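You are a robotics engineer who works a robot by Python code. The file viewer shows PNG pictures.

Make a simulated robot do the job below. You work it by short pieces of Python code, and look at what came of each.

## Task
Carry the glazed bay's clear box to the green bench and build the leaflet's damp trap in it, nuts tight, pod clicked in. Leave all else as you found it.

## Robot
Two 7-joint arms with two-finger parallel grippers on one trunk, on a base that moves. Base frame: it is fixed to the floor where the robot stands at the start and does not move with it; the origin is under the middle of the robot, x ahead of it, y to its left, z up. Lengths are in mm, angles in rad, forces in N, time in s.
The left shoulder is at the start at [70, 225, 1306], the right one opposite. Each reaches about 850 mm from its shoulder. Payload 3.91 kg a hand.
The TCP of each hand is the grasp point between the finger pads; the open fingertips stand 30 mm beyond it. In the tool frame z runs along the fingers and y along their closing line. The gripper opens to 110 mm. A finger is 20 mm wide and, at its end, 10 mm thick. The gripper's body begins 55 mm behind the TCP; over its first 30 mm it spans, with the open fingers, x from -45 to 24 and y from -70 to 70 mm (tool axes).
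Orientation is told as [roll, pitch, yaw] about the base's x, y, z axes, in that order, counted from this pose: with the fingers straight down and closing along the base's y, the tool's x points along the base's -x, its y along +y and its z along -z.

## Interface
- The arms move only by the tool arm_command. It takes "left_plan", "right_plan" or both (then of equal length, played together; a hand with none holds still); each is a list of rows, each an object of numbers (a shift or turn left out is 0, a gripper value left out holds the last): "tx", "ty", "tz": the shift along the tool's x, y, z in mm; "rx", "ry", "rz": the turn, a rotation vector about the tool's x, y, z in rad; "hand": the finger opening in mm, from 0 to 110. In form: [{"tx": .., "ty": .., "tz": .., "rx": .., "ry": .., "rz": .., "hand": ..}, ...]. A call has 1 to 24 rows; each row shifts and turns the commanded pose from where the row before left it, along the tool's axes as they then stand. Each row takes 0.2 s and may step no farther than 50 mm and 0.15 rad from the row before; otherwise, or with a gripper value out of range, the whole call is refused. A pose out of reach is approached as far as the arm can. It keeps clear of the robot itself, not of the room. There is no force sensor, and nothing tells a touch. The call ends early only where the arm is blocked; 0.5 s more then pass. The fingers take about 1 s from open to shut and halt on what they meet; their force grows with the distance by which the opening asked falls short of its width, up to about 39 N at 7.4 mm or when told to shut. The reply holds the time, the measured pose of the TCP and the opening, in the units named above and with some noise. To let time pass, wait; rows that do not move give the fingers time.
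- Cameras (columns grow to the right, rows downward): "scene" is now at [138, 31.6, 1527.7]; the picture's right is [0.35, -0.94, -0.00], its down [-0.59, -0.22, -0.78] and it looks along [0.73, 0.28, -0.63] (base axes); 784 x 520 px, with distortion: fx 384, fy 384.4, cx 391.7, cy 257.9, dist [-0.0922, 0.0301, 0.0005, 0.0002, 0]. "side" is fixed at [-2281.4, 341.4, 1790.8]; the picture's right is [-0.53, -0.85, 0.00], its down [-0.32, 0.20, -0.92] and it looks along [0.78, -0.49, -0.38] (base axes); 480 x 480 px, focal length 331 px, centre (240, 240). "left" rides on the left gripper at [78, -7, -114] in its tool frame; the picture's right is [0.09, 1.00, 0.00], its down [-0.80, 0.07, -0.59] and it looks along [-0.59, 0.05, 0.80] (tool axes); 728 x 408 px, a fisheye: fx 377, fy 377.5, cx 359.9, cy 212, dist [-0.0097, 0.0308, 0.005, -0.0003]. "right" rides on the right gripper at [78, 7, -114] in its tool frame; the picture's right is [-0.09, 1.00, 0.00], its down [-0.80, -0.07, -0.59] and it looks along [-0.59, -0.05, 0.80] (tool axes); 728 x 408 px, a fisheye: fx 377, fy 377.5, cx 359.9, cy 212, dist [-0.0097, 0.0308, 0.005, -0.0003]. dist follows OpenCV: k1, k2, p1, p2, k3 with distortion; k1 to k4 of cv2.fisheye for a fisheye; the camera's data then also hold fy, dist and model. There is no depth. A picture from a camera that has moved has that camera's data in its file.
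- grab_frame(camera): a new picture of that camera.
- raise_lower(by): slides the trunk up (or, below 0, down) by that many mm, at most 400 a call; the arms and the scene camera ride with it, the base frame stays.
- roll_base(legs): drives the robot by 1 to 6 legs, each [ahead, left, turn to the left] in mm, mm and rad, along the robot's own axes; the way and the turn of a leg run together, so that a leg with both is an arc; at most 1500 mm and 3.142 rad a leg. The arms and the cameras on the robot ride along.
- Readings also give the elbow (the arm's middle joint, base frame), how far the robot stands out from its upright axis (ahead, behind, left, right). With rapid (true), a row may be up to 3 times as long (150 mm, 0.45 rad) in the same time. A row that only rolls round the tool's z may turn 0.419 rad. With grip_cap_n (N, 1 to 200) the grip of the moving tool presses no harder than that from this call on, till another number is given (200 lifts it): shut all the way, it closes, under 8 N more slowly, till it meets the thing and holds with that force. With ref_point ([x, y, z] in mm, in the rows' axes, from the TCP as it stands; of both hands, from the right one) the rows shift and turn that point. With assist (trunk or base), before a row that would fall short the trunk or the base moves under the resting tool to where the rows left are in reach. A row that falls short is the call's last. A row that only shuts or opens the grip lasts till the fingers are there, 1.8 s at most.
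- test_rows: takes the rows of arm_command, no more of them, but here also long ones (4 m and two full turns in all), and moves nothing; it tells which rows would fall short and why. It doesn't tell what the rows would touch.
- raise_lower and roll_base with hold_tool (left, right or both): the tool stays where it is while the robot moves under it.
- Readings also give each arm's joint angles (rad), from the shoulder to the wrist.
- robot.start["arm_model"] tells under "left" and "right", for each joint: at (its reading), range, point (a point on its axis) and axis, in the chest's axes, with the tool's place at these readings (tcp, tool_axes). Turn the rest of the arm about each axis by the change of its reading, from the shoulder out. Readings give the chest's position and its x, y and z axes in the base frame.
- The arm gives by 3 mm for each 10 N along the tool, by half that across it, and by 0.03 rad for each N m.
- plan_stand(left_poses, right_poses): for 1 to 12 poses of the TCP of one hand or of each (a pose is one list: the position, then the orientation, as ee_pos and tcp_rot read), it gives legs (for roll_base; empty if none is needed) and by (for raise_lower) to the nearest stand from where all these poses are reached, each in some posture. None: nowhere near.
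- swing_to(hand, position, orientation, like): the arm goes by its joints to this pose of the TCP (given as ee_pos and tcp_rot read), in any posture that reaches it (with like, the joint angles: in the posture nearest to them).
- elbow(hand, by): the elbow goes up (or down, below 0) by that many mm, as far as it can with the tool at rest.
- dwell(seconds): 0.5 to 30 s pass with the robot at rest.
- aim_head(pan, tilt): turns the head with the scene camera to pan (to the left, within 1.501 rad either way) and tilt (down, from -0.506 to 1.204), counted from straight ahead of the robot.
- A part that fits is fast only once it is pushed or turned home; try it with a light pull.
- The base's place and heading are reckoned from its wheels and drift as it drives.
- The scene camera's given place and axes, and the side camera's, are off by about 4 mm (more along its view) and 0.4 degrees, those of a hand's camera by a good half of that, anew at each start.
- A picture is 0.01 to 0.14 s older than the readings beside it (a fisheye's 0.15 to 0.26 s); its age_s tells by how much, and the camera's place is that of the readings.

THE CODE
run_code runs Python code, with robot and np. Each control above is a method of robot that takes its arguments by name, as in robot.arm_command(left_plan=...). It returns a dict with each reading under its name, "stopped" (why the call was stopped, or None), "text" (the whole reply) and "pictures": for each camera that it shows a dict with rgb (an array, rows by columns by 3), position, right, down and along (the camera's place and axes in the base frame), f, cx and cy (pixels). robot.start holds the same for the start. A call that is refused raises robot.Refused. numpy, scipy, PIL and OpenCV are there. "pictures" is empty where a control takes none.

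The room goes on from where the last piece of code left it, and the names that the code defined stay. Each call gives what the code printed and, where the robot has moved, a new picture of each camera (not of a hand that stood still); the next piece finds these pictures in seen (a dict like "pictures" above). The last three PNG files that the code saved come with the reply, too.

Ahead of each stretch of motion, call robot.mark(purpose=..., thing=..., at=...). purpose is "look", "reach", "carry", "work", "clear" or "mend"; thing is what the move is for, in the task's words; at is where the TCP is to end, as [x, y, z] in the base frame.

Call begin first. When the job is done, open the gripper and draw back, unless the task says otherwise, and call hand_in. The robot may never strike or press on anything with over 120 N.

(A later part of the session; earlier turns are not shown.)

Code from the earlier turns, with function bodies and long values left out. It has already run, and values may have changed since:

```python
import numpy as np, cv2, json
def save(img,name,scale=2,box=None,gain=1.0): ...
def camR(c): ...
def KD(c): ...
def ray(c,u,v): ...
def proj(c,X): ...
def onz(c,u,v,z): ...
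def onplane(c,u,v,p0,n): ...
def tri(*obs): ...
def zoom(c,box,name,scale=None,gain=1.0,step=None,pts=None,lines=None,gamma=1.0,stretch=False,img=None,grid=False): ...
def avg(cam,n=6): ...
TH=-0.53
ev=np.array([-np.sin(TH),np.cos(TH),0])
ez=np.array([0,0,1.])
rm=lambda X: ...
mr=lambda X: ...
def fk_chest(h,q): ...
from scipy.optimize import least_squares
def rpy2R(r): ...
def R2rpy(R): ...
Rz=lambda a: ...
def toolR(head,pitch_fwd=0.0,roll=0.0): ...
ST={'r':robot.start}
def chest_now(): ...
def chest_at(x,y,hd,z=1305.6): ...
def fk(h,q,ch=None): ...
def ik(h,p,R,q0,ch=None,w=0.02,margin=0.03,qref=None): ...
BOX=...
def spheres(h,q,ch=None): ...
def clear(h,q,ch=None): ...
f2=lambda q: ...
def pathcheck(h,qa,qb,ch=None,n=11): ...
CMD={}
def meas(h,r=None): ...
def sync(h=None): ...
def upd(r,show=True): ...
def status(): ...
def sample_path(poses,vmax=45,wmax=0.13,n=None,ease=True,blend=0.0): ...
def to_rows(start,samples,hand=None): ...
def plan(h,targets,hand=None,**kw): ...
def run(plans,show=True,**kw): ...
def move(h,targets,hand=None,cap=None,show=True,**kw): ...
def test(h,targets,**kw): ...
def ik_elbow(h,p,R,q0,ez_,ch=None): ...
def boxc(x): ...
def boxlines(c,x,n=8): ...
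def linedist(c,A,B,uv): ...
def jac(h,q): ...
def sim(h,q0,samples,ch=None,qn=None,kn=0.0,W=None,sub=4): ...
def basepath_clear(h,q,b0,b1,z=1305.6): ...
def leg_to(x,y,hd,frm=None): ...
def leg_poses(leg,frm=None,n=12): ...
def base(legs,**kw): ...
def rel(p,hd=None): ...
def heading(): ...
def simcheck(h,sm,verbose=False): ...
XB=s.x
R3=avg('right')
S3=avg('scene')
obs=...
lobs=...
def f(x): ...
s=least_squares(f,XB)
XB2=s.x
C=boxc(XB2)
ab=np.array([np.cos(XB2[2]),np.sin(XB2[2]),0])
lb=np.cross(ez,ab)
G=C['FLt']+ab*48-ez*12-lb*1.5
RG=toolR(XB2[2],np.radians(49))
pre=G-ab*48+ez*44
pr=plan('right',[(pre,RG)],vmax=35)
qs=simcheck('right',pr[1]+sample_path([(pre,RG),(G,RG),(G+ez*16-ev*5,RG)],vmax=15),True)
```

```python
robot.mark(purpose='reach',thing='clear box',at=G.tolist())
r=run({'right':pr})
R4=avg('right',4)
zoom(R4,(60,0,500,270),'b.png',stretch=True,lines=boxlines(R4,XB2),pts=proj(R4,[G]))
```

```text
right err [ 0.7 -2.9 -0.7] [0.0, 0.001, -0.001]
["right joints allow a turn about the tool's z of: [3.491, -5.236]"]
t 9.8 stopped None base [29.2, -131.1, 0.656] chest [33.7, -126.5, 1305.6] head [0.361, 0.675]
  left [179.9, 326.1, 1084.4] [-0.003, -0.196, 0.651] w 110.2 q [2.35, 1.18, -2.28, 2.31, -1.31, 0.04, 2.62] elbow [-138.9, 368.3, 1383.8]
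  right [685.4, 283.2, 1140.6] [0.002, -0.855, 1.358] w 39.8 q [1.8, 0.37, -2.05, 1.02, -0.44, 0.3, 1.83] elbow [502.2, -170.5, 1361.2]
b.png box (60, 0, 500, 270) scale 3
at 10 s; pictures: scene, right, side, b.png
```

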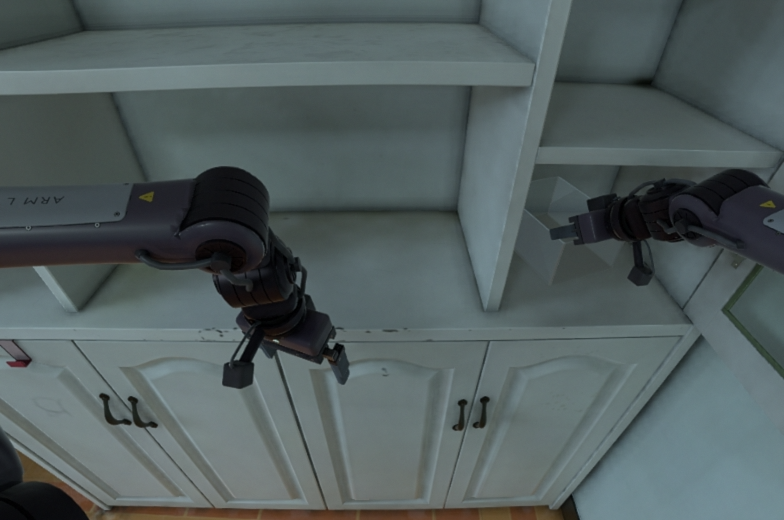

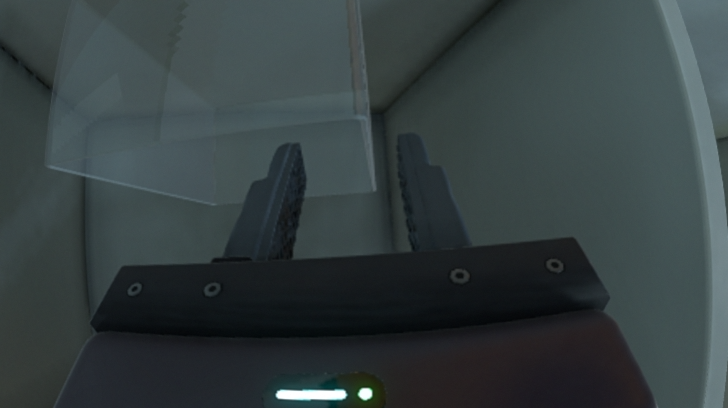

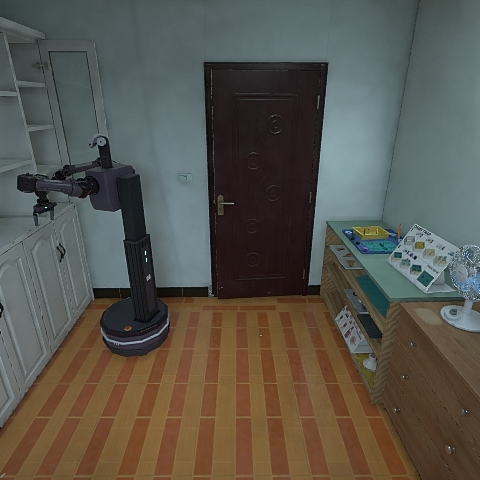

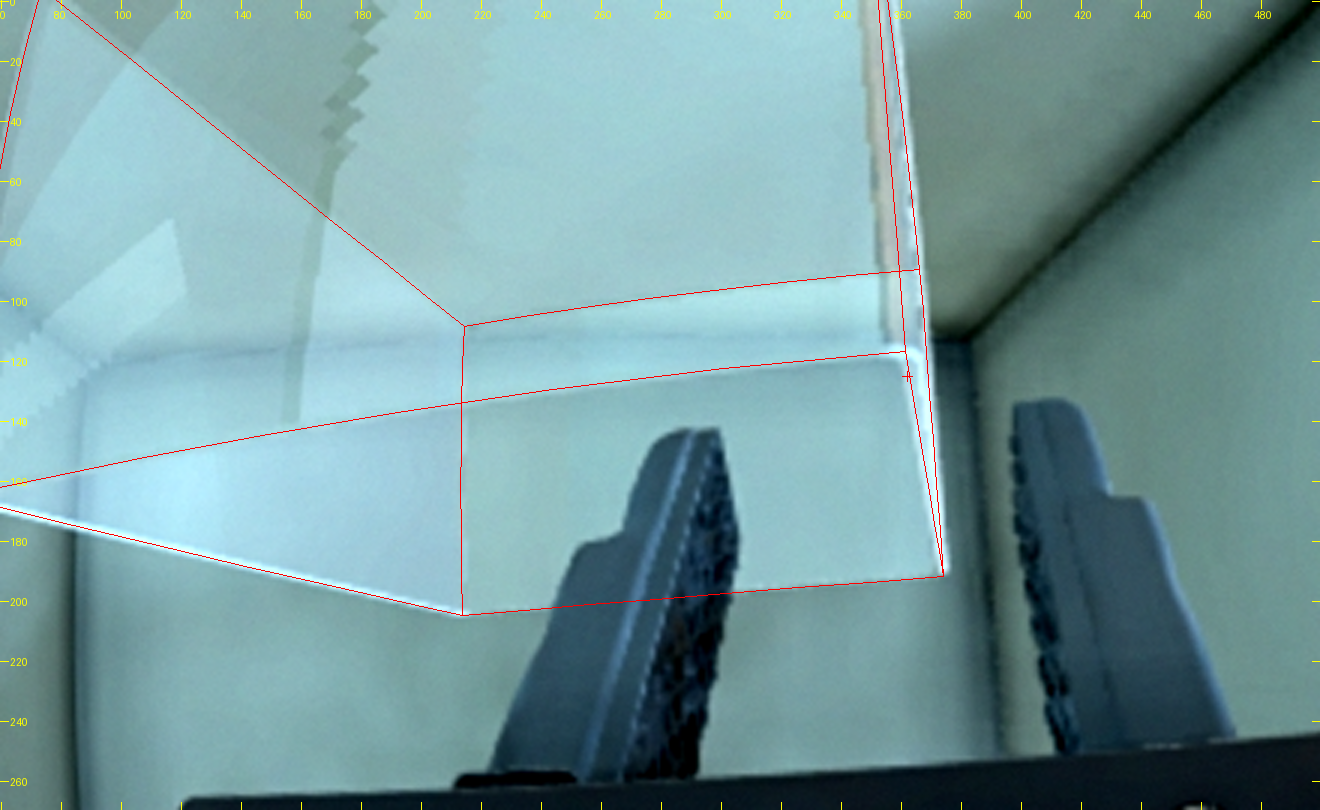

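```python
def grip(h,w,cap=None,extra=0):
    kw={} if cap is None else {'grip_cap_n':cap}
    r=robot.arm_command(**{h+'_plan':[{'hand':float(w)}]+[{'tx':0.0}]*extra},**kw);upd(r,False);print(h,'width',r[h+'_width'],'stopped',r['stopped'],r[h+'_ee_pos'],r[h+'_tcp_rot']);return r
Gc=G+lb*2+ab*2
r=move('right',(Gc,RG),hand=24,vmax=22)
r=grip('right',0)
```

```text
right err [ 1.  -0.8  0.7] [-0.0, 0.0, -0.002]
["right joints allow a turn about the tool's z of: [1.92, -5.236]"]
t 12.0 stopped None base [29.2, -131.1, 0.656] chest [33.6, -126.1, 1305.6] head [0.361, 0.675]
  left [179.8, 326.2, 1084.4] [-0.003, -0.196, 0.651] w 110.2 q [2.35, 1.18, -2.28, 2.31, -1.31, 0.04, 2.62] elbow [-138.9, 368.3, 1383.8]
  right [694.2, 334.6, 1098.0] [0.0, -0.855, 1.358] w 23.9 q [1.64, 0.12, -2.06, 0.61, -0.39, 0.41, 1.8] elbow [472.0, -97.8, 1316.9]
right width 2.7 stopped None [693.7, 335.3, 1097.4] [-0.001, -0.856, 1.358]
at 13 s; pictures: scene, right, side
```

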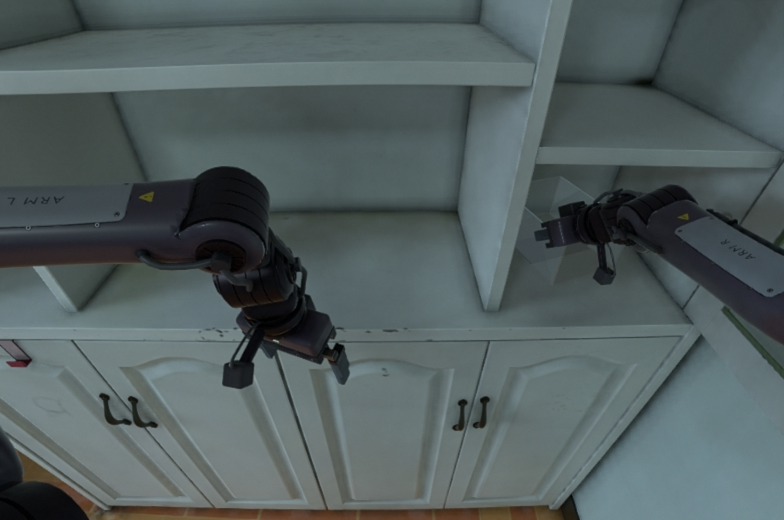

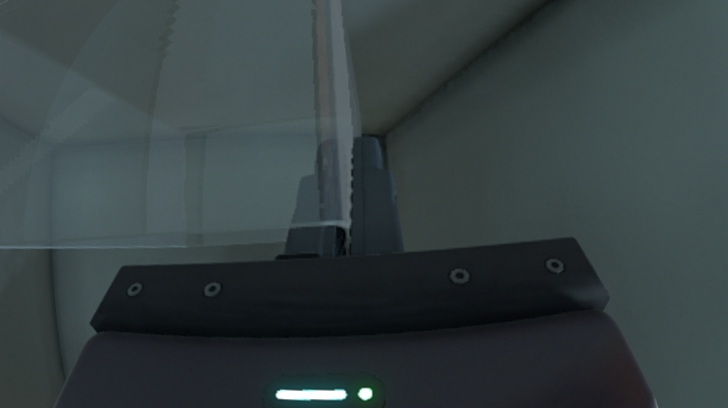

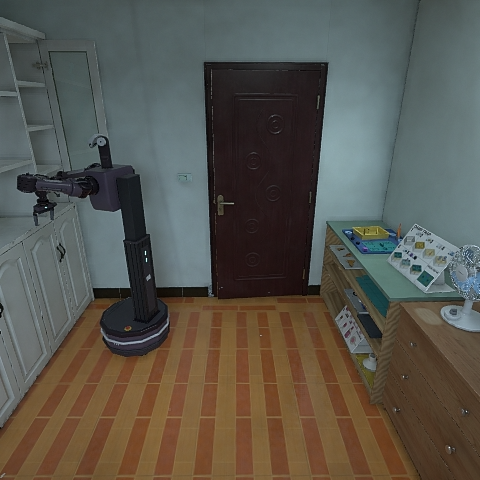

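```python
pg,Rg=CMD['right']
BOXT=np.array([Rg.T@(v-pg) for v in boxc(XB2).values()])
def boxpts(p,R):
    c=BOXT@R.T+p;return np.array([a+(b-a)*t for a in c for b in c for t in(0,.25,.5)])
def ptsclear(Xw,skip=()):
    X=rm(Xw);best=(1e9,'')
    for n,(lo,hi) in BOX.items():
        if n in skip: continue
        d=np.linalg.norm(np.maximum(0,np.maximum(np.array(lo)-X,X-np.array(hi))),axis=1)
        if d.min()<best[0]:best=(round(d.min()),n)
    return best
p1=pg+ez*17-ev*10
Rc=toolR(heading()+0.3,np.radians(49))
p2=mr([410,490,1122]);R2_=toolR(1.2,np.radians(49))
p3=mr([350,320,1135])
sm=sample_path([(pg,Rg),(p1,Rg)],vmax=10)+sample_path([(p1,Rg),(p2,R2_),(p3,Rc)],vmax=35,blend=1)
qs=sim('right',ST['r']['right_joint angles'],sm,sub=2)
for q,(p,R) in zip(qs,sm): print(f2(q),clear('right',q),ptsclear(boxpts(p,R),('counter','handles')),rm(p))
```

```text
[1.62, 0.08, -2.07, 0.54, -0.39, 0.44, 1.8] (26, 'shelf', 13) (9, 'back') [ 428.5  638.2 1099.9]
[1.64, 0.11, -2.06, 0.59, -0.4, 0.42, 1.8] (23, 'shelf', 13) (12, 'back') [ 428.5  634.8 1105.8]
[1.66, 0.14, -2.06, 0.64, -0.41, 0.4, 1.8] (20, 'shelf', 13) (16, 'back') [ 428.5  631.3 1111.6]
[1.67, 0.15, -2.05, 0.66, -0.41, 0.4, 1.8] (18, 'shelf', 14) (17, 'back') [ 428.5  629.8 1114.3]
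[1.7, 0.23, -2.03, 0.82, -0.43, 0.31, 1.82] (26, 'shelf', 14) (35, 'back') [ 427.8  614.5 1115. ]
[1.75, 0.36, -2.01, 1.06, -0.44, 0.18, 1.86] (33, 'divider', 22) (53, 'divider') [ 425.5  585.9 1116.4]
[1.79, 0.47, -2.01, 1.28, -0.47, 0.05, 1.9] (34, 'divider', 22) (55, 'divider') [ 421.6  552.4 1118.2]
[1.82, 0.56, -2.0, 1.46, -0.5, -0.06, 1.96] (47, 'divider', 22) (56, 'divider') [ 416.2  519.5 1120.2]
[1.86, 0.64, -2.0, 1.63, -0.53, -0.16, 2.01] (59, 'door', 20) (56, 'divider') [ 409.3  487.1 1122.2]
[1.89, 0.71, -2.0, 1.78, -0.58, -0.26, 2.09] (61, 'door', 20) (55, 'divider') [ 401.   455.1 1124.3]
[1.92, 0.76, -1.99, 1.92, -0.63, -0.36, 2.18] (65, 'wall', 20) (54, 'divider') [ 391.4  423.2 1126.6]
[1.94, 0.79, -1.99, 2.04, -0.71, -0.45, 2.29] (60, 'wall', 20) (51, 'divider') [ 380.5  391.6 1129. ]
[1.97, 0.81, -1.97, 2.16, -0.81, -0.53, 2.43] (59, 'wall', 20) (46, 'divider') [ 368.2  360.2 1131.5]
[1.99, 0.8, -1.96, 2.26, -0.91, -0.58, 2.59] (62, 'wall', 20) (44, 'divider') [ 356.6  333.8 1133.8]
[2.01, 0.78, -1.95, 2.31, -0.97, -0.6, 2.69] (65, 'wall', 20) (48, 'divider') [ 350.  320. 1135.]
at 13 s; pictures: none, as the robot has not moved
```

```python
robot.mark(purpose='carry',thing='clear box',at=p3.tolist())
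R5=avg('right',3)
r=move('right',(p1+ez*2-ev*8,Rg),vmax=12)
R6=avg('right',3);S6=avg('scene',3)
a=np.concatenate([R5['rgb'][:280,:440],R6['rgb'][:280,:440]],0)
zoom(None,(0,0,440,560),'a.png',img=a,stretch=True,scale=2)
def heldlines(c,h='right'):
    p,R=meas(h);pts=BOXT@R.T+p;ks=list(boxc(XB2));out=[]
    for i,a in enumerate(ks):
        for j,b in enumerate(ks):
            if j>i and sum(p_!=q for p_,q in zip(a,b))==1: out.append(proj(c,np.linspace(pts[i],pts[j],10)))
    return out
zoom(S6,(490,140,760,340),'b.png',stretch=True,lines=heldlines(S6))
```

```text
right err [ 1.5 -1.7 -0.6] [0.0, -0.002, -0.004]
["right joints allow a turn about the tool's z of: [3.491, -5.236]"]
t 14.8 stopped None base [29.2, -131.1, 0.656] chest [34.2, -126.0, 1305.5] head [0.361, 0.675]
  left [180.1, 326.2, 1084.4] [-0.004, -0.196, 0.653] w 110.2 q [2.35, 1.19, -2.28, 2.31, -1.31, 0.04, 2.62] elbow [-141.8, 364.5, 1383.3]
  right [685.6, 318.1, 1115.7] [-0.003, -0.856, 1.358] w 2.7 q [1.71, 0.23, -2.02, 0.82, -0.43, 0.32, 1.8] elbow [485.2, -129.9, 1338.3]
a.png box (0, 0, 440, 560) scale 2
b.png box (490, 140, 760, 340) scale 5
at 15 s; pictures: scene, right, side, a.png, b.png
```

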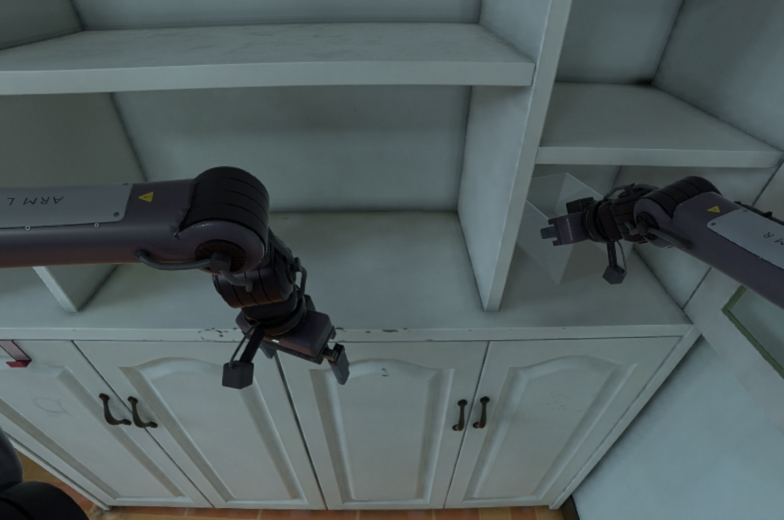

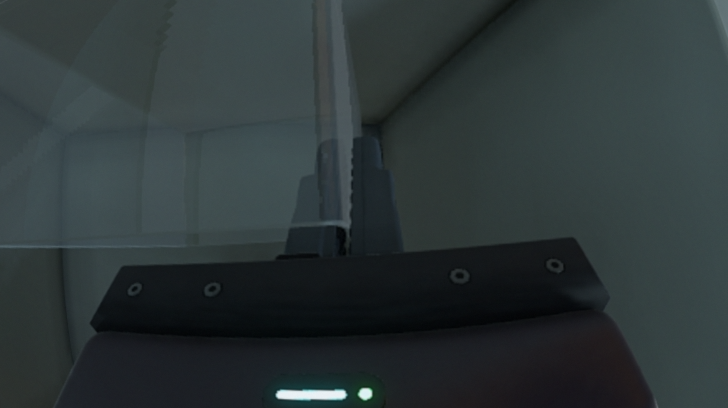

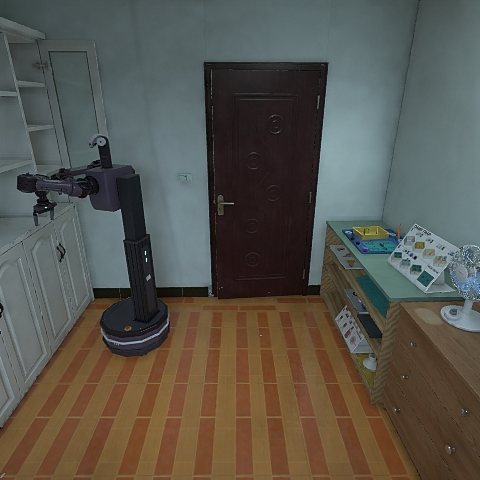

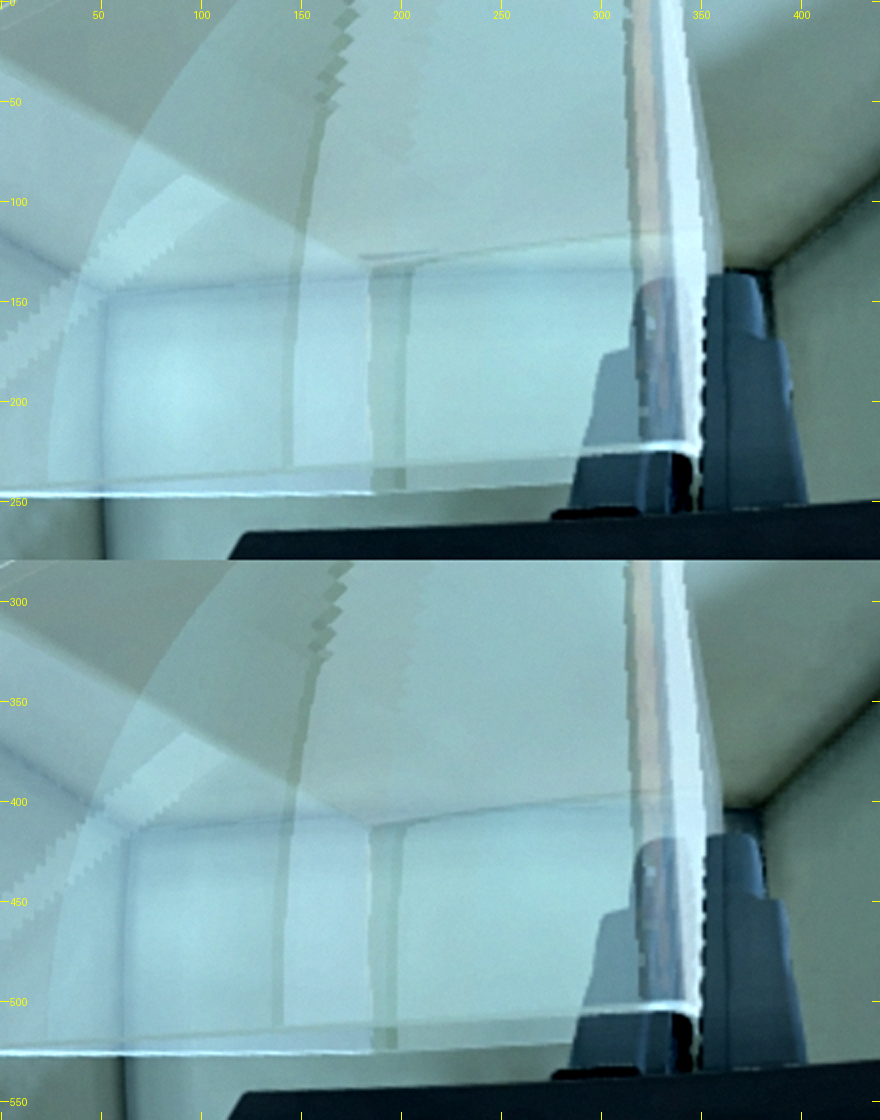

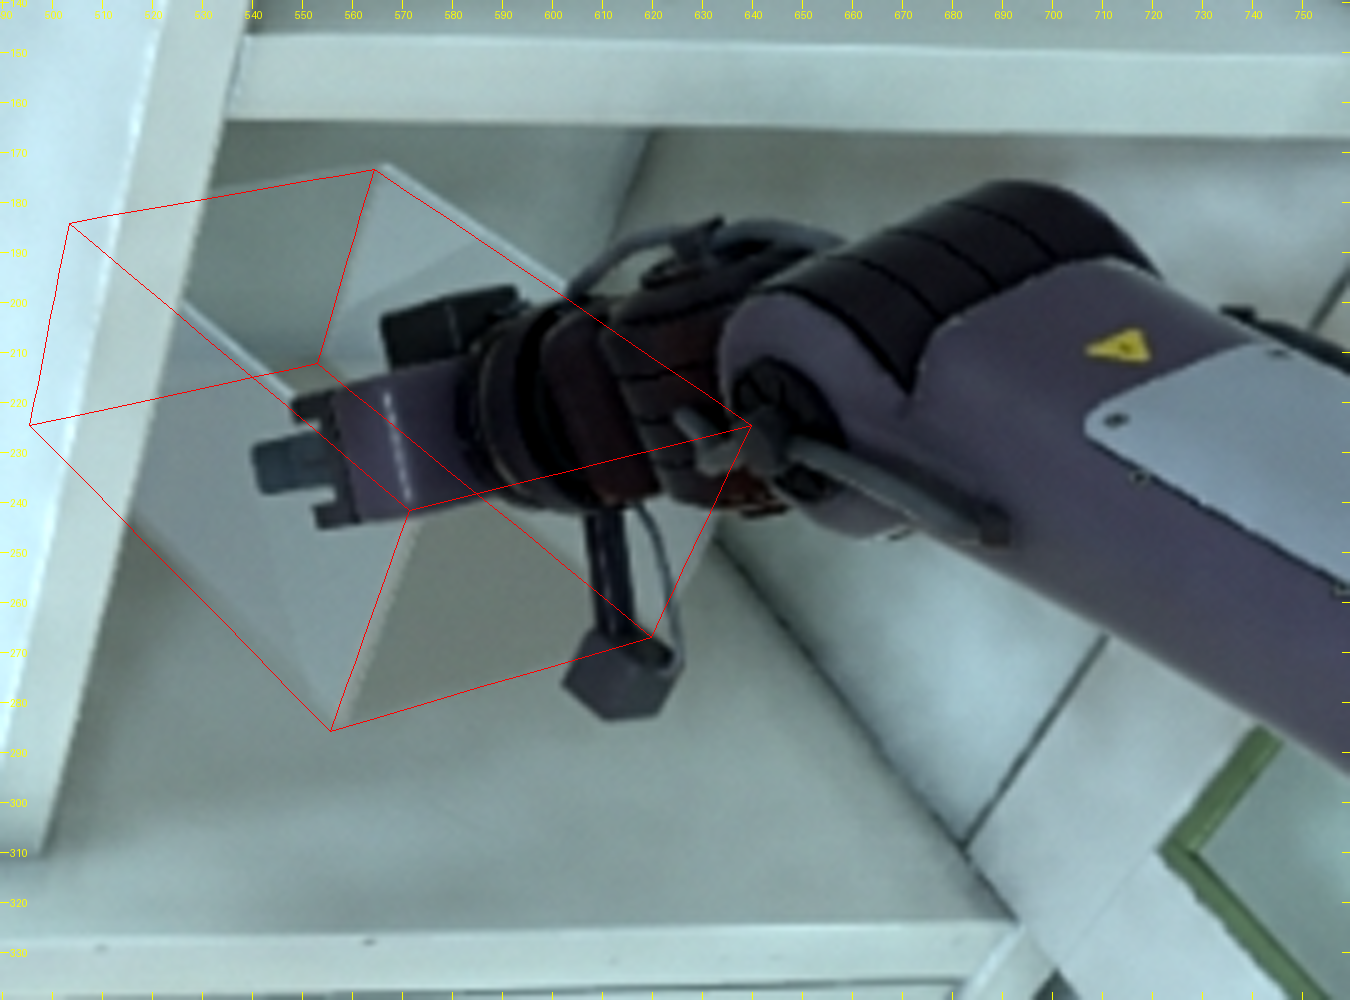

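```python
pr=plan('right',[(p2,R2_),(p3,Rc)],vmax=35,blend=1)
r=run({'right':pr})
BOX['chest']=([-1600,-2300,0],[-590,-1760,800]);BOX['leaf']=([-560,-2200,800],[-115,-1990,1080]);BOX['fan']=([-950,-2300,800],[-620,-1950,1200])
def drivecheck(legs,held=True,z=None):
    frm=ST['r']['robot x, y, heading'];x,y,h=frm;z=z or ST['r']['chest position'][2]
    p,R=meas('right');bp_=(boxpts(p,R)-[x,y,0])@Rz(h)
    for lg in legs:
        ps=leg_poses(lg,frm,8)
        for b in ps[1:]:
            ch=chest_at(*b,z);c=rm([b[0],b[1],100])
            print(rm([b[0],b[1],0])[:2],round(np.degrees(b[2]-TH)),clear('right',ST['r']['right_joint angles'],ch),clear('left',ST['r']['left_joint angles'],ch),ptsclear(bp_@Rz(b[2]).T+[b[0],b[1],0],('counter','handles')) if held else '',ptsclear([[b[0],b[1],600]])[0]-270)
        frm=ps[-1]
def legs_room(way):
    frm=ST['r']['robot x, y, heading'];out=[]
    for u,v,hd in way:
        b=mr([u,v,0]);B=(b[0],b[1],np.radians(hd)+TH);out.append(leg_to(*B,frm=frm));frm=B
    return out
lgs=legs_room([(-150,-340,55),(-210,-640,-25),(-170,-1130,-90)]);print(lgs);drivecheck(lgs)
```

```text
right err [0.5 0.6 0.3] [0.0, 0.001, 0.002]
["right joints allow a turn about the tool's z of: [0.349, -5.934]"]
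t 17.6 stopped None base [29.2, -131.1, 0.656] chest [33.1, -127.8, 1308.3] head [0.361, 0.675]
  left [180.4, 325.9, 1084.4] [-0.004, -0.196, 0.653] w 110.2 q [2.34, 1.18, -2.29, 2.3, -1.3, 0.04, 2.62] elbow [-138.9, 367.0, 1386.6]
  right [464.3, 99.8, 1135.3] [0.001, -0.855, 0.957] w 2.7 q [2.03, 0.77, -1.97, 2.32, -0.97, -0.61, 2.7] elbow [505.9, -294.6, 1401.1]
[[-328.3218446703852, 96.97459397249838, -0.2260689114031188], [-147.27654829896963, -297.8614433303783, -1.3962634015954636], [458.973471328575, -242.3286473757991, -1.1344640137963145]]
[  60.4 -136.1] 66 (95, 'wall', 20) (140, 'counter', 26) (79, 'divider') 306
[  28.1 -172.9] 64 (125, 'wall', 20) (171, 'counter', 26) (122, 'divider') 343
[  -5.3 -208.6] 62 (156, 'wall', 20) (203, 'counter', 26) (167, 'divider') 379
[ -39.9 -243.2] 61 (189, 'wall', 20) (235, 'counter', 26) (208, 'door') 413
[ -75.5 -276.6] 59 (224, 'wall', 20) (266, 'counter', 26) (228, 'door') 447
[-112.2 -308.9] 57 (260, 'wall', 20) (297, 'counter', 26) (249, 'door') 479
[-150. -340.] 55 (298, 'wall', 20) (324, 'counter', 22) (271, 'door') 510
[-131.5 -383.6] 44 (292, 'wall', 20) (362, 'shelf', 20) (211, 'wall') 554
[-122.  -430.1] 32 (314, 'wall', 20) (375, 'shelf', 20) (146, 'wall') 572
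[-121.9 -477.5] 21 (334, 'wall', 26) (408, 'shelf', 20) (118, 'wall') 572
[-131.2 -523.9] 9 (332, 'wall', 26) (462, 'shelf', 20) (128, 'wall') 581
[-149.5 -567.6] -2 (360, 'wall', 26) (432, 'wall', 22) (176, 'wall') 600
[-176.1 -606.8] -14 (415, 'wall', 26) (407, 'wall', 22) (259, 'wall') 626
[-210. -640.] -25 (496, 'wall', 26) (407, 'wall', 22) (353, 'wall') 660
[-170.2 -702.4] -34 (507, 'wall', 26) (354, 'wall', 22) (369, 'wall') 620
[-141.  -770.5] -44 (537, 'wall', 26) (324, 'wall', 22) (410, 'wall') 591
[-123.1 -842.4] -53 (535, 'bench', 26) (274, 'wall', 20) (321, 'bench') 573
[-117.1 -916.2] -62 (454, 'bench', 26) (248, 'wall', 20) (262, 'bench') 544
[-123. -990.] -71 (391, 'bench', 26) (248, 'wall', 20) (240, 'bench') 470
[ -140.8 -1061.9] -81 (349, 'bench', 26) (273, 'wall', 20) (205, 'leaf') 398
[ -170. -1130.] -90 (325, 'bench', 26) (318, 'bench', 26) (158, 'leaf') 330
at 18 s; pictures: scene, right, side
```

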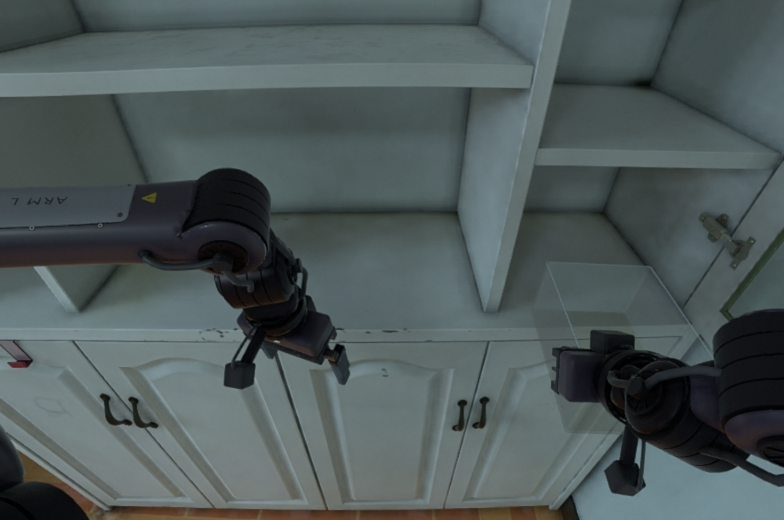

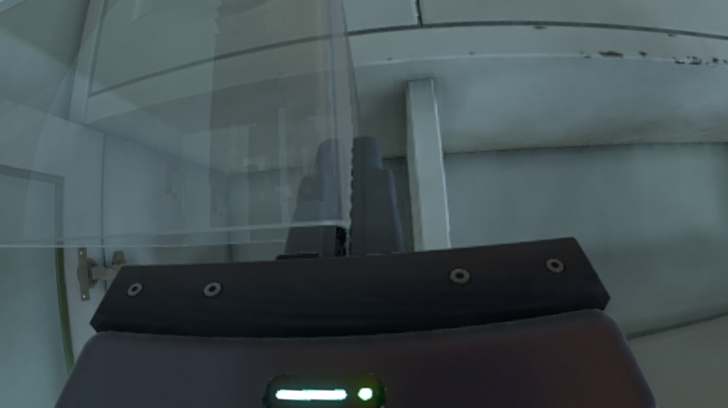

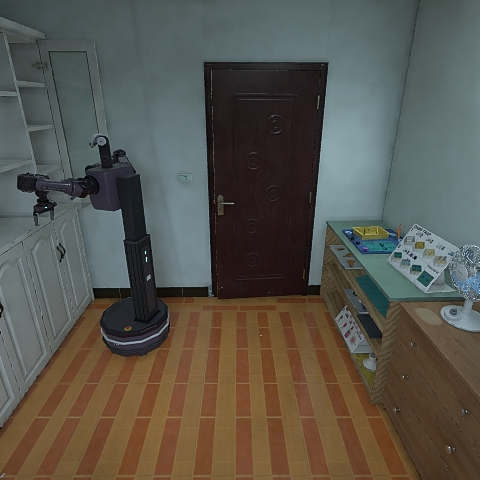

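```python
lgs=legs_room([(-150,-340,55),(-210,-660,-25),(-170,-1200,-90)])
robot.mark(purpose='carry',thing='clear box',at=mr([-254,-1684,1135]).tolist())
r=base(lgs)
r=robot.aim_head(pan=0.1,tilt=0.72);upd(r,False)
```

```text
['chest axes: [[-0.5179, -0.8555, -0.0039], [0.8555, -0.5179, -0.0004], [-0.0017, -0.0035, 1.0]]', 'head pan, tilt: [0.361, 0.675]', 'cut short: leg 2, 3']
t 27.2 stopped None base [-762.5, -939.3, -2.113] chest [-761.2, -946.4, 1306.9] head [0.361, 0.675]
  left [-734.4, -1421.1, 1083.6] [-0.005, -0.197, -2.117] w 110.2 q [2.34, 1.18, -2.29, 2.31, -1.3, 0.04, 2.62] elbow [-424.0, -1345.8, 1383.5]
  right [-1079.8, -1314.6, 1136.5] [0.002, -0.854, -1.812] w 2.7 q [2.03, 0.77, -1.97, 2.32, -0.97, -0.61, 2.71] elbow [-1261.4, -962.0, 1403.0]
at 28 s; pictures: scene, right, left, side
```

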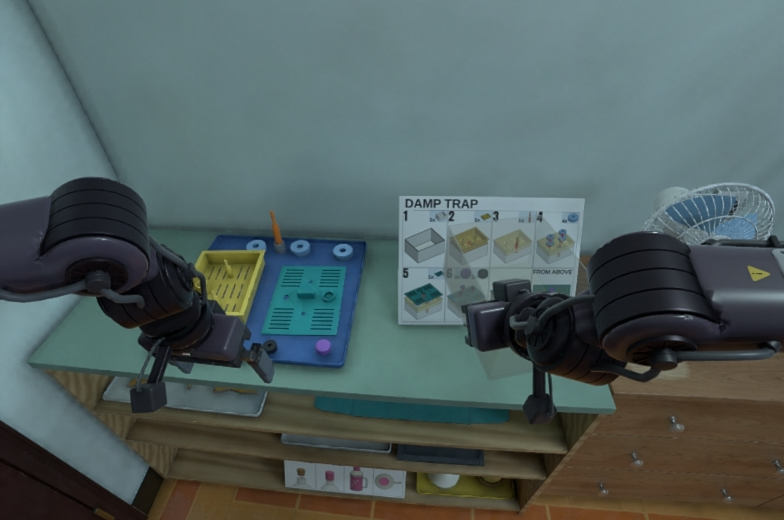

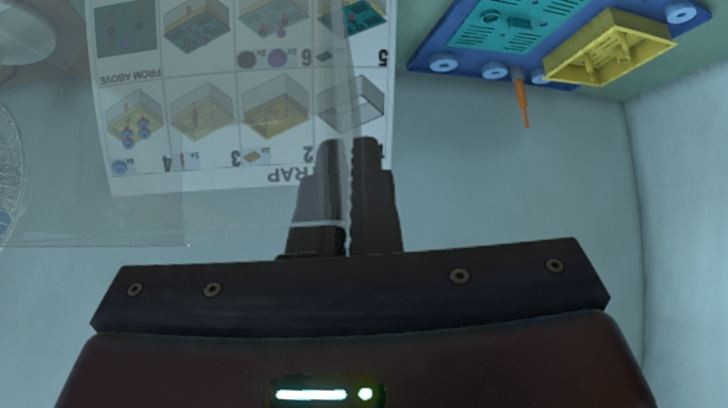

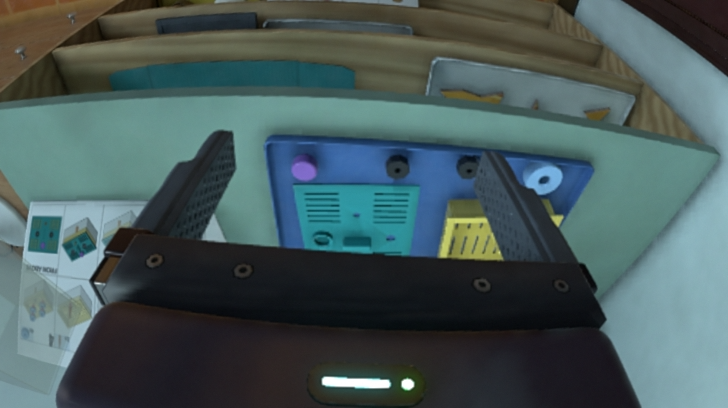

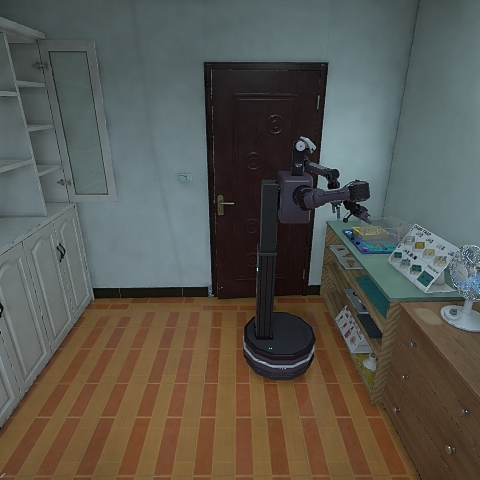

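```python
S7=avg('scene',10);R7=avg('right',10);L7=avg('left',10)
zoom(S7,(390,190,595,330),'a.png',stretch=True,scale=7)
zoom(S7,(170,200,380,380),'b.png',stretch=True,scale=6)
a=R7['rgb'][::-1,::-1]
zoom(None,(728-410,408-205,728-70,408),'c.png',img=a,stretch=True,scale=4)
```

```text
a.png box (390, 190, 595, 330) scale 7
b.png box (170, 200, 380, 380) scale 6
c.png box (318, 203, 658, 408) scale 4
at 28 s; pictures: a.png, b.png, c.png
```

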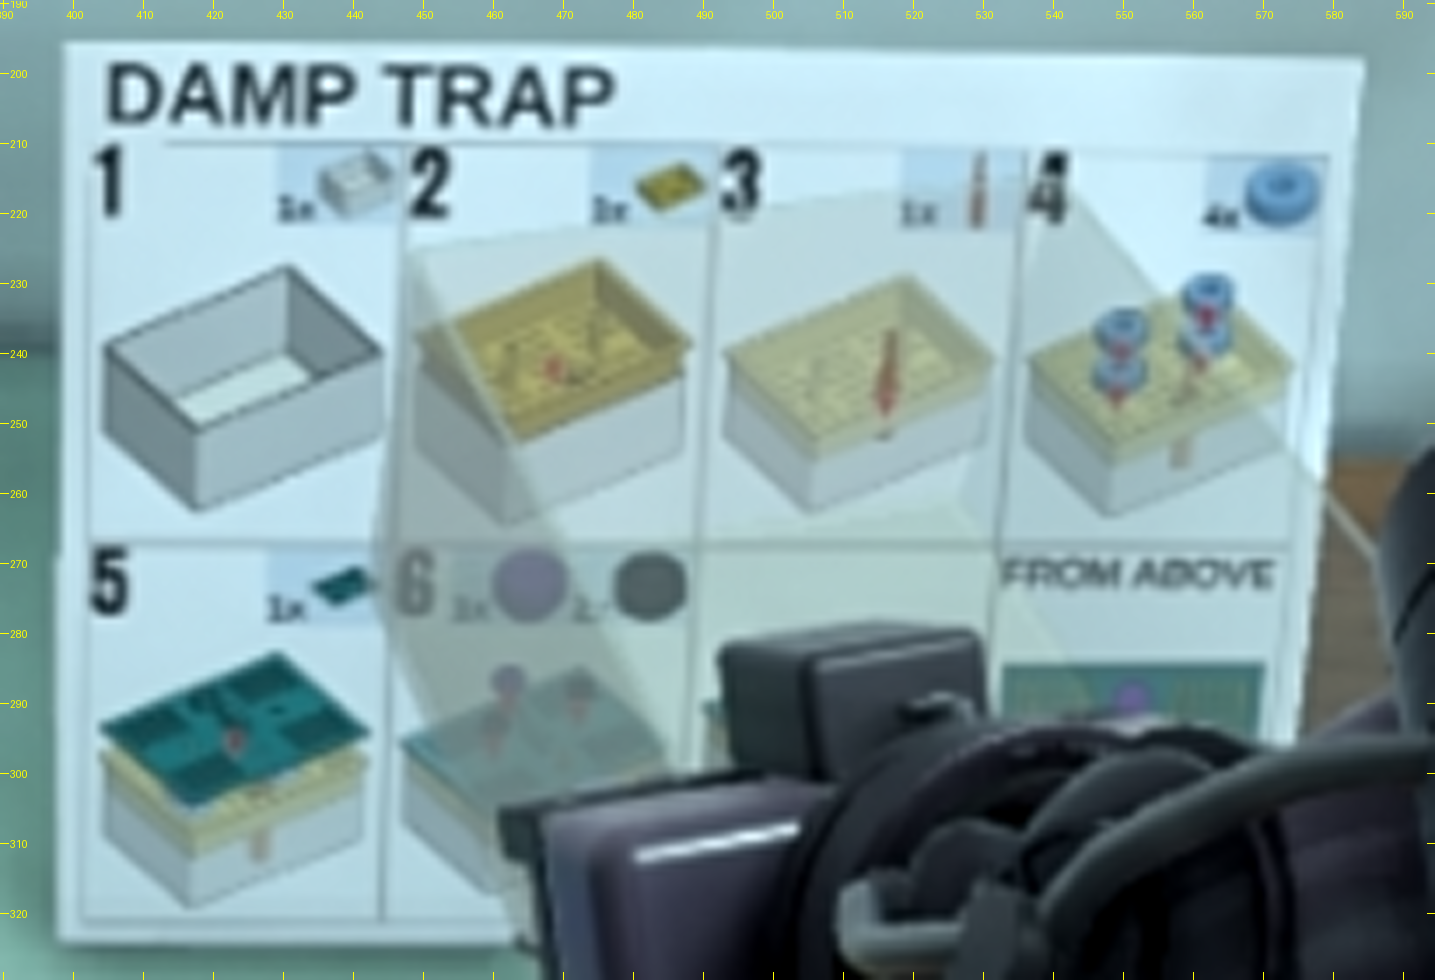

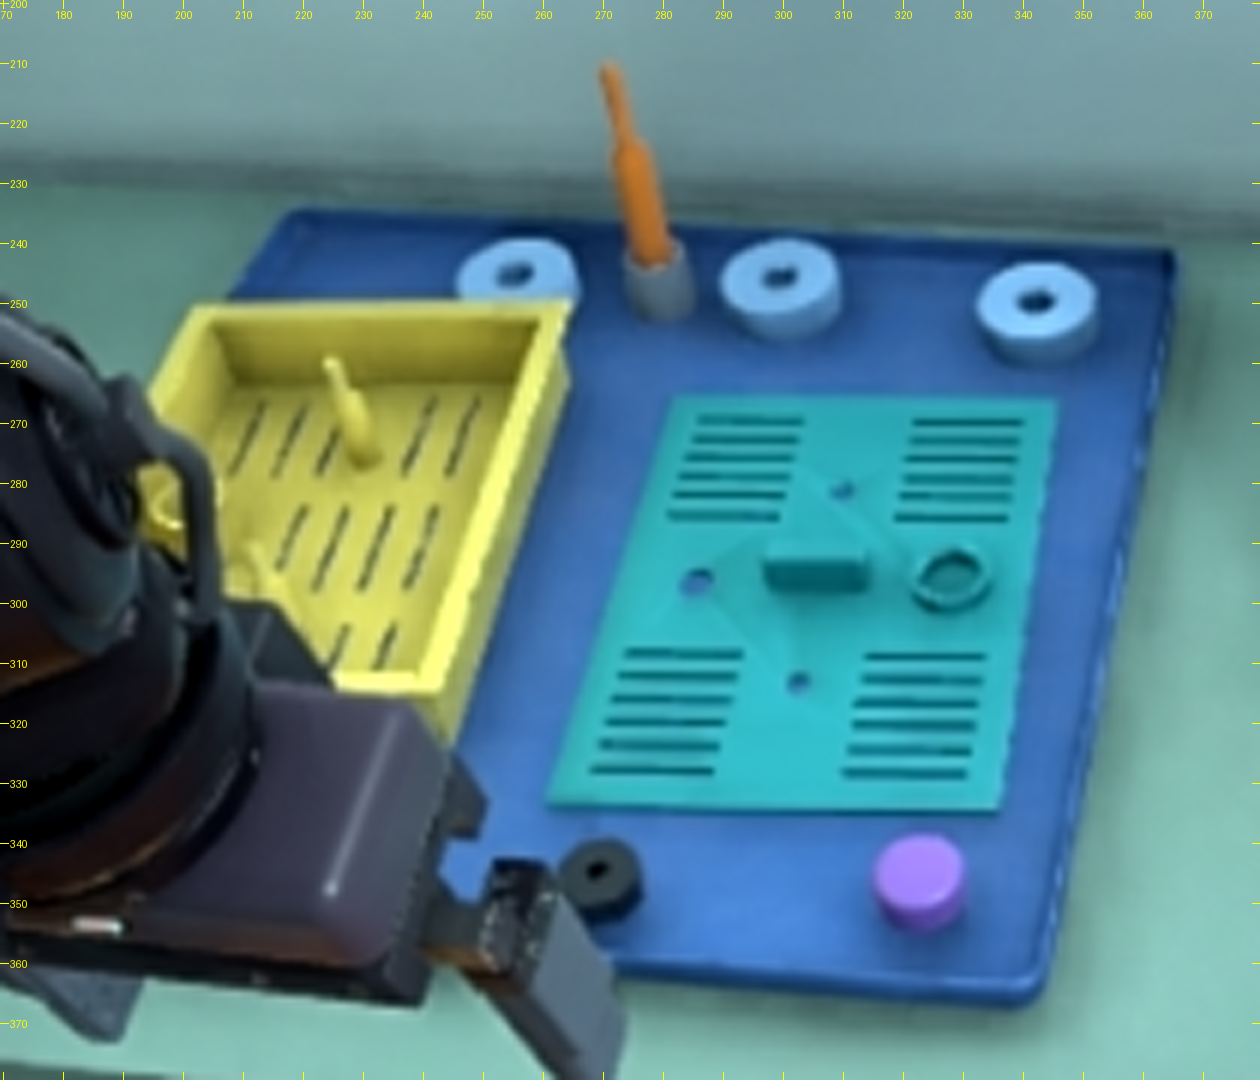

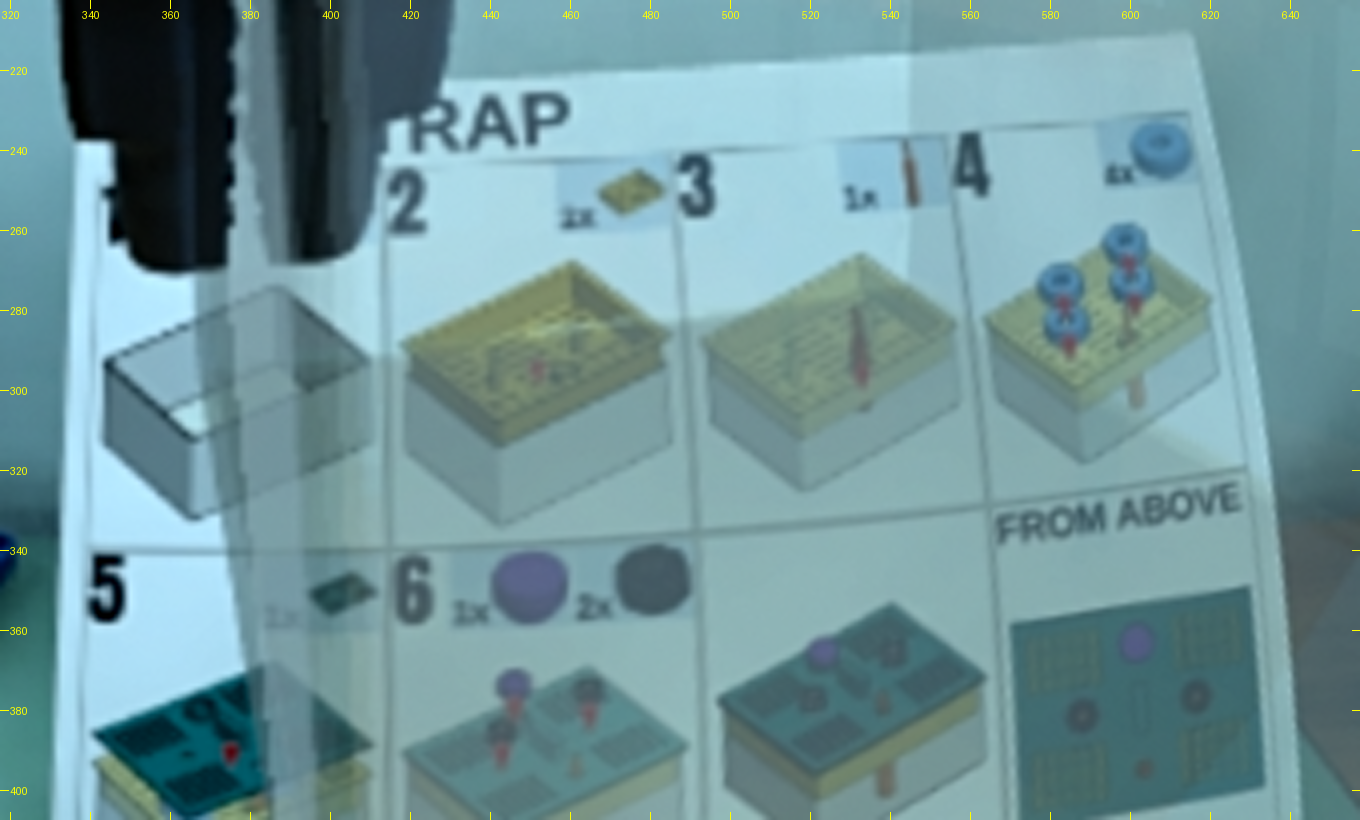

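```python
SD7=avg('side',6)
zoom(L7,(250,120,610,270),'a.png',stretch=True,scale=4,grid=True)
zoom(R7,(395,0,728,140),'b.png',stretch=True,scale=4,grid=True)
zoom(S7,(20,180,640,430),'c.png',stretch=True,scale=2,grid=True,step=20)
```

```text
a.png box (250, 120, 610, 270) scale 4
b.png box (395, 0, 728, 140) scale 4
c.png box (20, 180, 640, 430) scale 2
at 28 s; pictures: a.png, b.png, c.png
```

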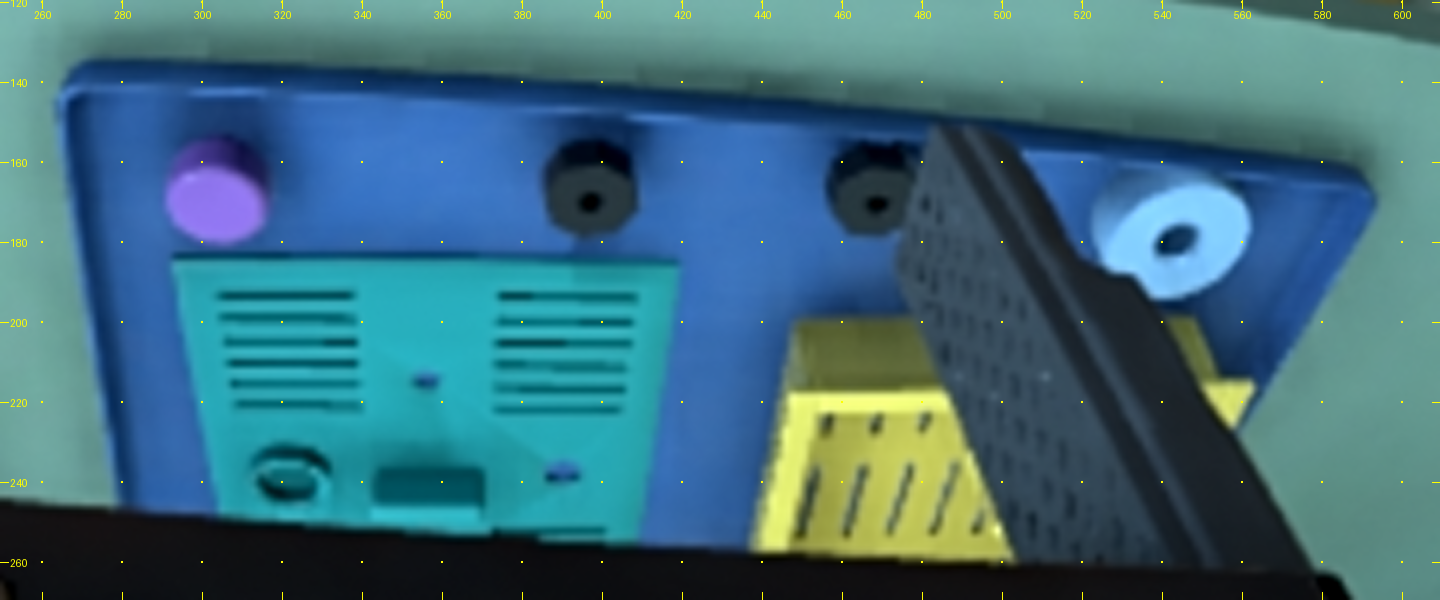

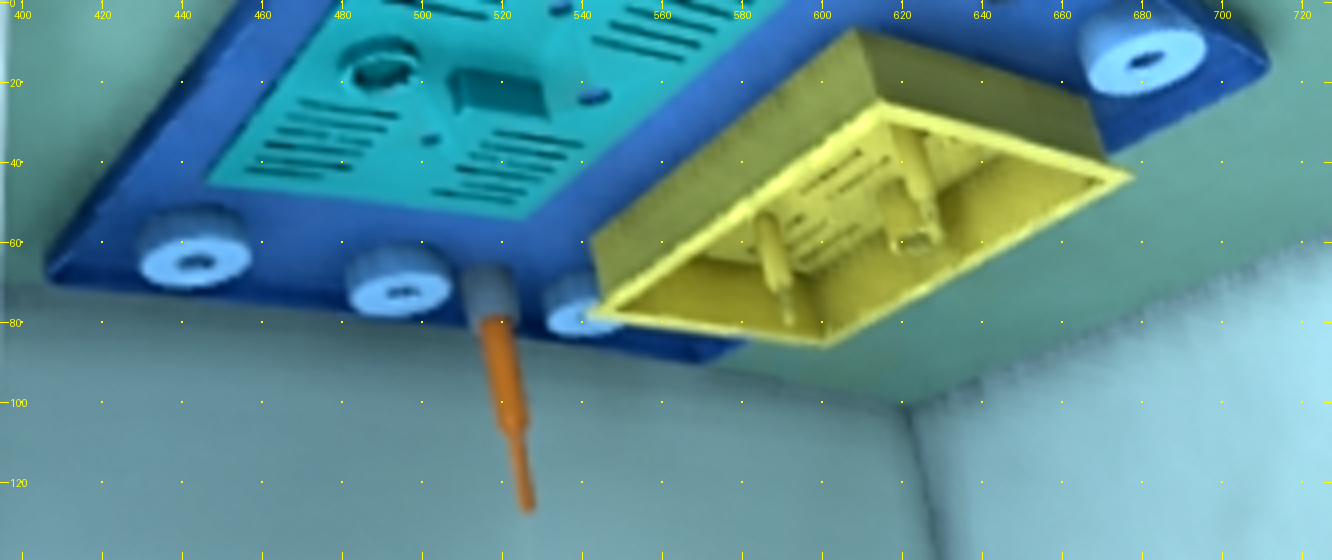

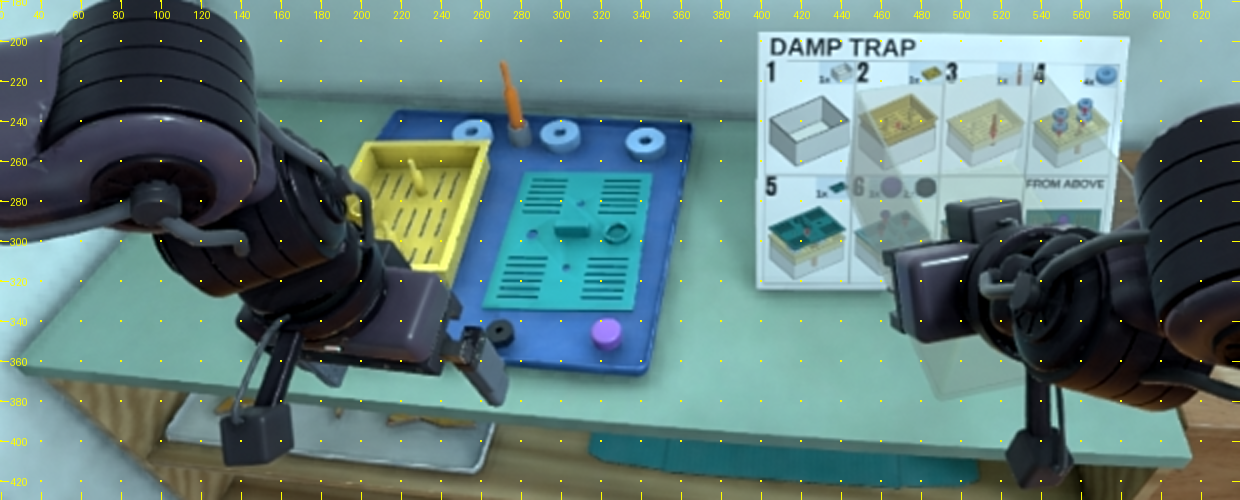

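```python
F={
'lidFR':[(S7,336,334.5),(L7,292.7,185)],
'lidFL':[(S7,260.5,333.5),(L7,419.5,186.3)],
'lidBR':[(S7,345.7,266),(R7,446,45)],
'lidBL':[(S7,281.7,265.3),(R7,525,54)],
'lidH1':[(S7,302.5,313.2),(L7,356,215),(R7,534.7,1.5)],
'lidH2':[(S7,310,281.3),(R7,502,34.3)],
'lidHf':[(S7,285.7,296.5),(L7,390,238),(R7,542.7,23.7)],
'pod':[(S7,322.7,345),(L7,303.7,170.7)],
'nut1':[(S7,269,344.6),(L7,397,170)],
'ringF':[(L7,543.7,179.3),(R7,681,14.3)],
'ring1':[(S7,342.2,249.7),(R7,443.5,64.8)],
'ring2':[(S7,299.3,245.5),(R7,495,72.3)],
'floattop':[(S7,270.7,210.3),(R7,526.5,127)],
'basFR':[(S7,243.5,315),(L7,446.5,217.7),(R7,614,25)],
'basBR':[(S7,264.7,249.5),(R7,541,78.3)],
'basBL':[(S7,201.5,250.3),(R7,601.5,86)],
'basFL':[(L7,563,215),(R7,678.5,43.3)],
'postB':[(S7,224.3,259.3),(R7,592,80)],
'leafTL':[(S7,398.5,195.5),(R7,728-337,408-238)],
'leafTR':[(S7,584.5,198),(R7,728-615,408-211)],
}
T7={}
for k,o in F.items():
    X,e=tri(*o);T7[k]=X;print(k,rm(X),e)
zb=798
for k,p in dict(benchFL=(28,362),benchFR=(615,408),trayFR=(343,367),trayBR=(365,241),leafBL=(397.5,324),wall=(380,240)).items(): print(k,rm(onz(S7,*p,zb)))
for k,p in dict(benchFL=(718,153),f=(400,92),f2=(5,103),trayFR=(266,135),leafBL=(30,201)).items(): print(k,rm(onz(L7,*p,zb)))
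```

```text
lidFR [    4.7 -1877.9   793.7] [2. 2.]
lidFL [  187.9 -1868.7   788. ] [1.4 1.4]
lidBR [   24. -2113.   796.] [2. 2.]
lidBL [  206.4 -2102.    793.9] [2.4 2.4]
lidH1 [   99.5 -1929.8   797.7] [3.2 2.  1.5]
lidH2 [  109.4 -2045.    795.7] [1.8 1.8]
lidHf [  158.5 -1982.2   796.7] [3.  1.9 1.5]
pod [   24.6 -1832.7   812. ] [2. 2.]
nut1 [  147.8 -1824.8   807.8] [2.2 2.2]
ringF [  358.7 -1812.5   811.5] [0.7 0.7]
ring1 [   42.1 -2166.7   810.2] [1.2 1.2]
ring2 [  172.2 -2174.5   809.3] [2.3 2.3]
floattop [  233.  -2173.    932.2] [2. 2.]
basFR [  222.7 -1878.1   839. ] [2.9 2.3 1.1]
basBR [  251.8 -2116.6   837.4] [2.1 2.1]
basBL [  432.9 -2096.9   837.5] [2.9 2.9]
basFL [  404.  -1855.5   838.1] [1.2 1.2]
postB [  335.3 -2044.9   857.5] [2.4 2.4]
leafTL [ -119.7 -2091.5  1045.8] [5.5 5.5]
leafTR [ -547.  -2098.3  1065. ] [0.2 0.2]
benchFL [  703.2 -1727.    798. ]
benchFR [ -596.1 -1735.8   798. ]
trayFR [  -27.2 -1791.5   798. ]
trayBR [  -16.1 -2228.2   798. ]
leafBL [ -136.9 -1920.7   798. ]
wall [  -60.7 -2236.8   798. ]
benchFL [  693.9 -1716.6   798. ]
f [  135.8 -1710.9   798. ]
f2 [ -462.  -1719.6   798. ]
trayFR [  -25.4 -1784.6   798. ]
leafBL [ -558.1 -1947.8   798. ]
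at 28 s; pictures: none, as the robot has not moved
```

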